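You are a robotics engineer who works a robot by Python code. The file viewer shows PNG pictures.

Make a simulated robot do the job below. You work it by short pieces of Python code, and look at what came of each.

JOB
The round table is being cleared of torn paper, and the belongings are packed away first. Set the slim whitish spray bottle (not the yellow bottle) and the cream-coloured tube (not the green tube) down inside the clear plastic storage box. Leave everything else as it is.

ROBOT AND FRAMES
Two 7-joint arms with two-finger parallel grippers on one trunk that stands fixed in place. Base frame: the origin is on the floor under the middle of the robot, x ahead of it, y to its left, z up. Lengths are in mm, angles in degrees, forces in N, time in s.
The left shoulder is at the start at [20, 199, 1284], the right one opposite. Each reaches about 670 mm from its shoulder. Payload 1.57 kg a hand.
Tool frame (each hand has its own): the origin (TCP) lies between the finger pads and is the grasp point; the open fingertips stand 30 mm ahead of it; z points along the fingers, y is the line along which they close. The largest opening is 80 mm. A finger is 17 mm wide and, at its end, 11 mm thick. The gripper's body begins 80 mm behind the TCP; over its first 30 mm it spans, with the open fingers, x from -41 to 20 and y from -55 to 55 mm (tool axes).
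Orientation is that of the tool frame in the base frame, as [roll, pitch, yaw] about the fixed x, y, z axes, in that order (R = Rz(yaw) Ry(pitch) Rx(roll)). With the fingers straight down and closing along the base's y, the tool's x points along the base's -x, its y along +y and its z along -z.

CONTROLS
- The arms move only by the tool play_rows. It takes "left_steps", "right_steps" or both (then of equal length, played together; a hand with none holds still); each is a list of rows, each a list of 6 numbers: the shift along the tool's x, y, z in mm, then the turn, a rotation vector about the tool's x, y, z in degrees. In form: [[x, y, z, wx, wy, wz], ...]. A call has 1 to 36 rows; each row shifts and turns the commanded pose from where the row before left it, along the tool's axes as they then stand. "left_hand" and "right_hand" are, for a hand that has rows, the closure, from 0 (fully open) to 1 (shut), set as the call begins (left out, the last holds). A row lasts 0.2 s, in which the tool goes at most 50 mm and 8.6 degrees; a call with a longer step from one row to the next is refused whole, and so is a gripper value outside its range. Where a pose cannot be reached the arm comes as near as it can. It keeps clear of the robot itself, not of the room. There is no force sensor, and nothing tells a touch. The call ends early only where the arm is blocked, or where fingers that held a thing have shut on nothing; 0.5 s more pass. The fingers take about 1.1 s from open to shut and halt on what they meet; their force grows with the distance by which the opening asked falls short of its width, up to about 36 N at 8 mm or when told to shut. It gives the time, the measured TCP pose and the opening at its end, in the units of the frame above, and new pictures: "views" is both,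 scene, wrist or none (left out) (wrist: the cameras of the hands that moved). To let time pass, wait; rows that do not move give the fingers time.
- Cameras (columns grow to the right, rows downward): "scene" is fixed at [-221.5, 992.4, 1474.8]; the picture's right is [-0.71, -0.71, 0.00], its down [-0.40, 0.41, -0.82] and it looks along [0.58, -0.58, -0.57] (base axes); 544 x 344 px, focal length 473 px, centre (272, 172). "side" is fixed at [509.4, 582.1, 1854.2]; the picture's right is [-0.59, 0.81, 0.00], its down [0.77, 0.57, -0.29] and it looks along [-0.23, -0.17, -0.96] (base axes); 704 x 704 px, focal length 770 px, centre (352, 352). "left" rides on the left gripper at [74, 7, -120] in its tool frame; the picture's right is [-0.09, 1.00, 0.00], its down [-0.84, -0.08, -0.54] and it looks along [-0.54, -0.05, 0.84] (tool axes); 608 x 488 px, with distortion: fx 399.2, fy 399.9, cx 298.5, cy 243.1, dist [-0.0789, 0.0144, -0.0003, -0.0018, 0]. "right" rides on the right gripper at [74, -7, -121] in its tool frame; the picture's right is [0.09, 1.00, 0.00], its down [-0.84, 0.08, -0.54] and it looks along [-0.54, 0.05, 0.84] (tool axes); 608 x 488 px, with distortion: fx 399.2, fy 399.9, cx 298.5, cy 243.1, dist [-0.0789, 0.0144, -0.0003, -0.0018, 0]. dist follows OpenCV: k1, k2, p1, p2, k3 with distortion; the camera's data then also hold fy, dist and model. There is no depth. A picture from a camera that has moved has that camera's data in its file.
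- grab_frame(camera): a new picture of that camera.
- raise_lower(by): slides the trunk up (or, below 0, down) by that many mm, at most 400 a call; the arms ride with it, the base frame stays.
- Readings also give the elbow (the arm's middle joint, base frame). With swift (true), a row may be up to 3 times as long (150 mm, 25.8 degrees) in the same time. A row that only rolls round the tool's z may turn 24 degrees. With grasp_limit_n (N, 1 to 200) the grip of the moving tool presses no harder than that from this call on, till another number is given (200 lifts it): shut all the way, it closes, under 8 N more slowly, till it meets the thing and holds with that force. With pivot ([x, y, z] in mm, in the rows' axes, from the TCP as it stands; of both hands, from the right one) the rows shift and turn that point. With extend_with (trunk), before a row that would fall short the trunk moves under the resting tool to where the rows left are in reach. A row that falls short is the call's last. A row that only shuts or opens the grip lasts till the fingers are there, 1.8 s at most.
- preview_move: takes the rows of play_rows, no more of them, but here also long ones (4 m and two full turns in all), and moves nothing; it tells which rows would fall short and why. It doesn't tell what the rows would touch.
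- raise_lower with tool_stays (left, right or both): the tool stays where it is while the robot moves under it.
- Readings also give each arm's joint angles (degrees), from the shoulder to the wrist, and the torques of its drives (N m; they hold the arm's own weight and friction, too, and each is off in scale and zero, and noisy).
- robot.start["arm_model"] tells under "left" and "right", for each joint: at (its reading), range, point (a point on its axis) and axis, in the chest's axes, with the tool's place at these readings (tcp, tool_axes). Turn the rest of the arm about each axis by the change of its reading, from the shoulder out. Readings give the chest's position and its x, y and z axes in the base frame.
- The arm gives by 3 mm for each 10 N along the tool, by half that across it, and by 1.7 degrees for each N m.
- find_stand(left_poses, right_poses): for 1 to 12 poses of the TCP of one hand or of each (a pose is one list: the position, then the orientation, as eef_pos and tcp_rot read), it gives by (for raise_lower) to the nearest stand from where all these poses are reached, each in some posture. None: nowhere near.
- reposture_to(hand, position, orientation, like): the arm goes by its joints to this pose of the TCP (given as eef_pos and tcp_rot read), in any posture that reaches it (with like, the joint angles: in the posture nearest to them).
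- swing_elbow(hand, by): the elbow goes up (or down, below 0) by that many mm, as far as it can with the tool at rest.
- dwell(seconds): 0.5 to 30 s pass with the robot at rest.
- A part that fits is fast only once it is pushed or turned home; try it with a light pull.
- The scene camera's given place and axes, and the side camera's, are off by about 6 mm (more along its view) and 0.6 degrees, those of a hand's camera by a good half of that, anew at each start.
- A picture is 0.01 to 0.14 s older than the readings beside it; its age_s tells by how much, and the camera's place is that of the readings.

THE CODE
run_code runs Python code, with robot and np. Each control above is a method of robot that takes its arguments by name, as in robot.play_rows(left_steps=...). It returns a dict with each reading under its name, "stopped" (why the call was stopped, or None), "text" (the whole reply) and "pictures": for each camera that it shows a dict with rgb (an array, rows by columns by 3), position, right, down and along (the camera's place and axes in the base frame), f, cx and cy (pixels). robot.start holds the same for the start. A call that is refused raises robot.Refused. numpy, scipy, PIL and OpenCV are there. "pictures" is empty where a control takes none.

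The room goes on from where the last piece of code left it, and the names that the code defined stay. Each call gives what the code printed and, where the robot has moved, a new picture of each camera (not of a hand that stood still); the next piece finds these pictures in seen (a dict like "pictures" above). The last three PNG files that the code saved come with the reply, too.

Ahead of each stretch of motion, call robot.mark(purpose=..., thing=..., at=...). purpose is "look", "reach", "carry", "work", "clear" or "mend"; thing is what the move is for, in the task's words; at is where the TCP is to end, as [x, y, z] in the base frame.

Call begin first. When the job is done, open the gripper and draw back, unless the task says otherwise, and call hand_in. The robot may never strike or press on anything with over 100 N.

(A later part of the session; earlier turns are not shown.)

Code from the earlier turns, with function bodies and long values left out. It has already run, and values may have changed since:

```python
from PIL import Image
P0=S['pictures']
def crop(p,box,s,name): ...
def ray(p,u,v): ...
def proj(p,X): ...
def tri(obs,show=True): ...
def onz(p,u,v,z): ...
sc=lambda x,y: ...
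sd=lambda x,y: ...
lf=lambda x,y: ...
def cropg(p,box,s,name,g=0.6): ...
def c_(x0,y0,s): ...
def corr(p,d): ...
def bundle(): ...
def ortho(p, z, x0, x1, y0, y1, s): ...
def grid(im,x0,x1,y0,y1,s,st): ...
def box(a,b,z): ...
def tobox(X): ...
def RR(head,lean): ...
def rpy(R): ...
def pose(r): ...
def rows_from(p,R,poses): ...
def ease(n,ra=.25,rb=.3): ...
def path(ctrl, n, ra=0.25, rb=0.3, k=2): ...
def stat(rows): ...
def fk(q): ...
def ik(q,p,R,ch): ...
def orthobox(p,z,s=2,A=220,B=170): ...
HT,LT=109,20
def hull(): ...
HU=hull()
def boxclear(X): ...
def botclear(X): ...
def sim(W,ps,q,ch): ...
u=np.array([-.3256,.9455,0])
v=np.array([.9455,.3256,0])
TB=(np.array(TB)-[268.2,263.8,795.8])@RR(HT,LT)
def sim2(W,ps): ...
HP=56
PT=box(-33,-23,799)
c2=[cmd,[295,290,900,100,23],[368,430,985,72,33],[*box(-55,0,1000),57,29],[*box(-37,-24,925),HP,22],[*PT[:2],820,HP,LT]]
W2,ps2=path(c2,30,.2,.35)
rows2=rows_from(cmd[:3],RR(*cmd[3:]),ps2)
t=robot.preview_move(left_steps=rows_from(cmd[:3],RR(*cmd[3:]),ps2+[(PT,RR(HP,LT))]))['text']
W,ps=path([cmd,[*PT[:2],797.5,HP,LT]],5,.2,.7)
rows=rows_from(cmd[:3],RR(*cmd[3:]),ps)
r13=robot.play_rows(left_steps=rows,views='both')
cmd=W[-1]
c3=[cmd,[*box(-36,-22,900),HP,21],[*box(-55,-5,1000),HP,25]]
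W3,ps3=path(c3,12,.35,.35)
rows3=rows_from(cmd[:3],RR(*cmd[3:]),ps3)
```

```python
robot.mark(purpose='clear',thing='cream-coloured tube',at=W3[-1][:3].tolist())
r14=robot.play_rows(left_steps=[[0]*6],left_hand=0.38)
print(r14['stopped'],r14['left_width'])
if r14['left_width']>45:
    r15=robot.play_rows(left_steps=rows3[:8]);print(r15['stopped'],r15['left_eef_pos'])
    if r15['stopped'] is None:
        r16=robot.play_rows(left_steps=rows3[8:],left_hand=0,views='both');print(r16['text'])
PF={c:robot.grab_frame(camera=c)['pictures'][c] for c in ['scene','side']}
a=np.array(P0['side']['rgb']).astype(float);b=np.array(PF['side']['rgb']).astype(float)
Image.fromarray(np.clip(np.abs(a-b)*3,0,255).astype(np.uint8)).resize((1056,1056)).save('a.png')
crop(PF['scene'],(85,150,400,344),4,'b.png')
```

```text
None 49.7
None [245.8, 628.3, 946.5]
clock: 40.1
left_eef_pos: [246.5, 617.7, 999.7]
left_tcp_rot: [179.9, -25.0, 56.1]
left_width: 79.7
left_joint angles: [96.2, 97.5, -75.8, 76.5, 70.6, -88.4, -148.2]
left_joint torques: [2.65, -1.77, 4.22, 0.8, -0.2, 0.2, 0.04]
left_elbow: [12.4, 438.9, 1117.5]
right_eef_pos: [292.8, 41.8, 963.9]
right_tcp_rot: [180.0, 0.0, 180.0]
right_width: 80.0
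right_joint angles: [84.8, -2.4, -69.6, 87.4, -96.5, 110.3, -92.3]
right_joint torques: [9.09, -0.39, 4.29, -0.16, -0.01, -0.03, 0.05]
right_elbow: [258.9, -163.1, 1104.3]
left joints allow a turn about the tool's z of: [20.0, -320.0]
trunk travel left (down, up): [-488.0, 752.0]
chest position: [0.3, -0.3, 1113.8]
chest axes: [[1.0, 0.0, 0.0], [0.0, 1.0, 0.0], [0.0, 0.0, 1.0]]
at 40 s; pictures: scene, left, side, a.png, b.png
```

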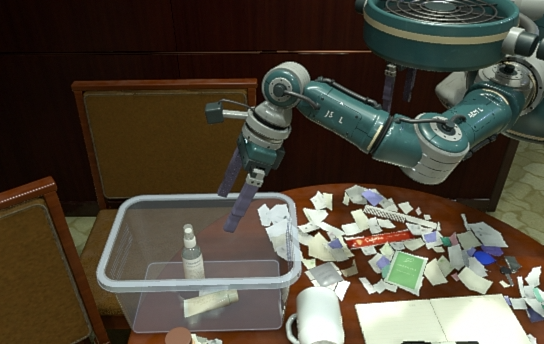

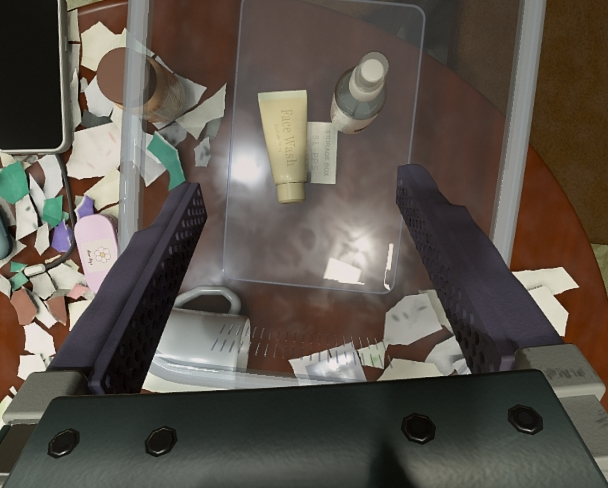

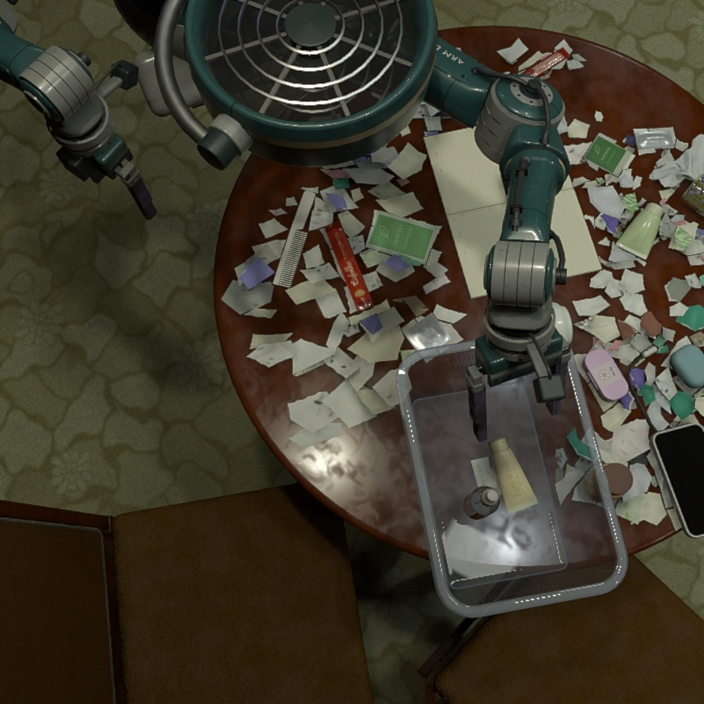

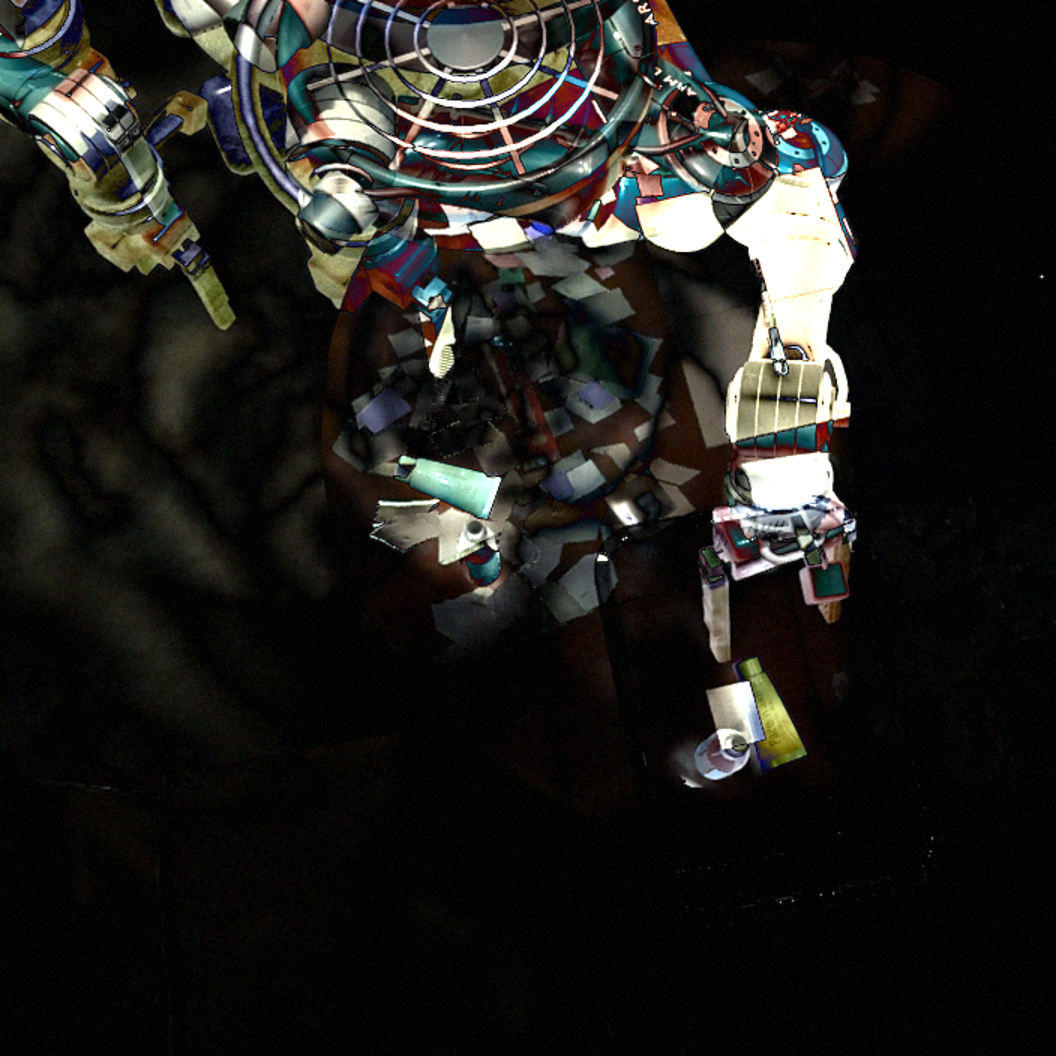

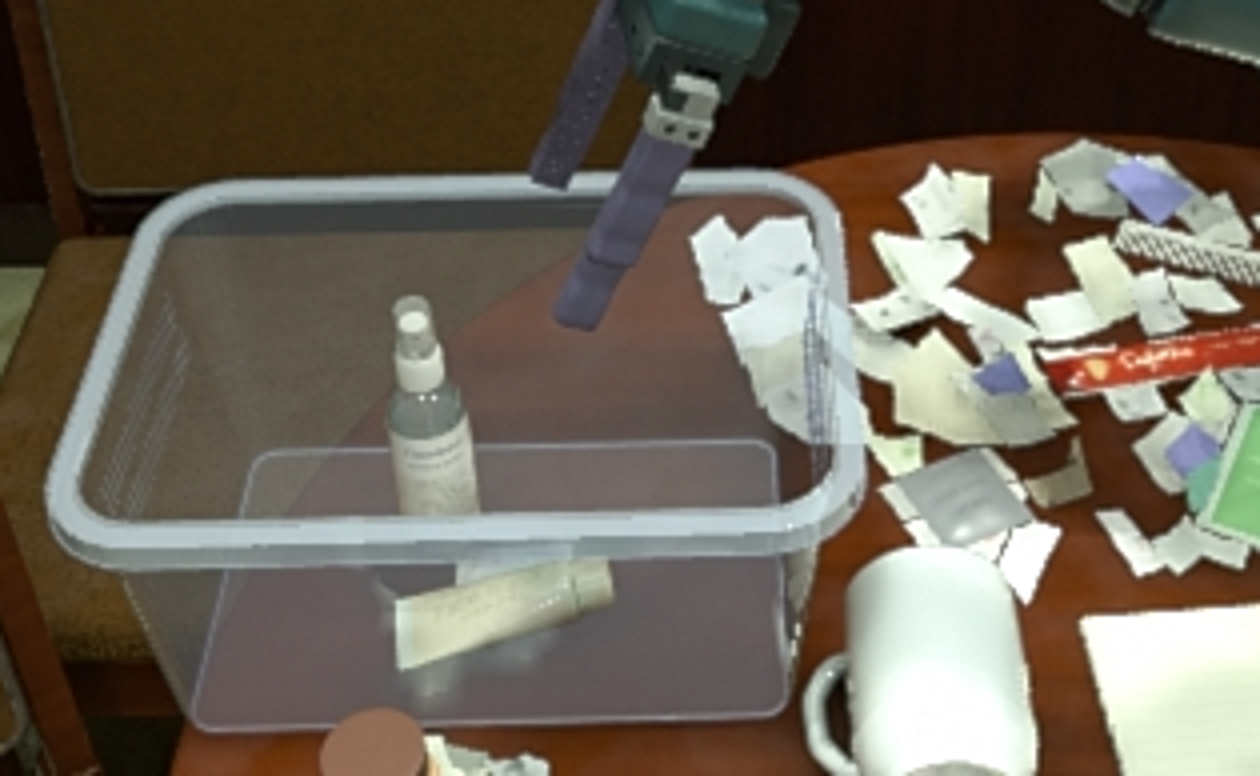

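Request:
hand_in()

```text
Handed in.
```

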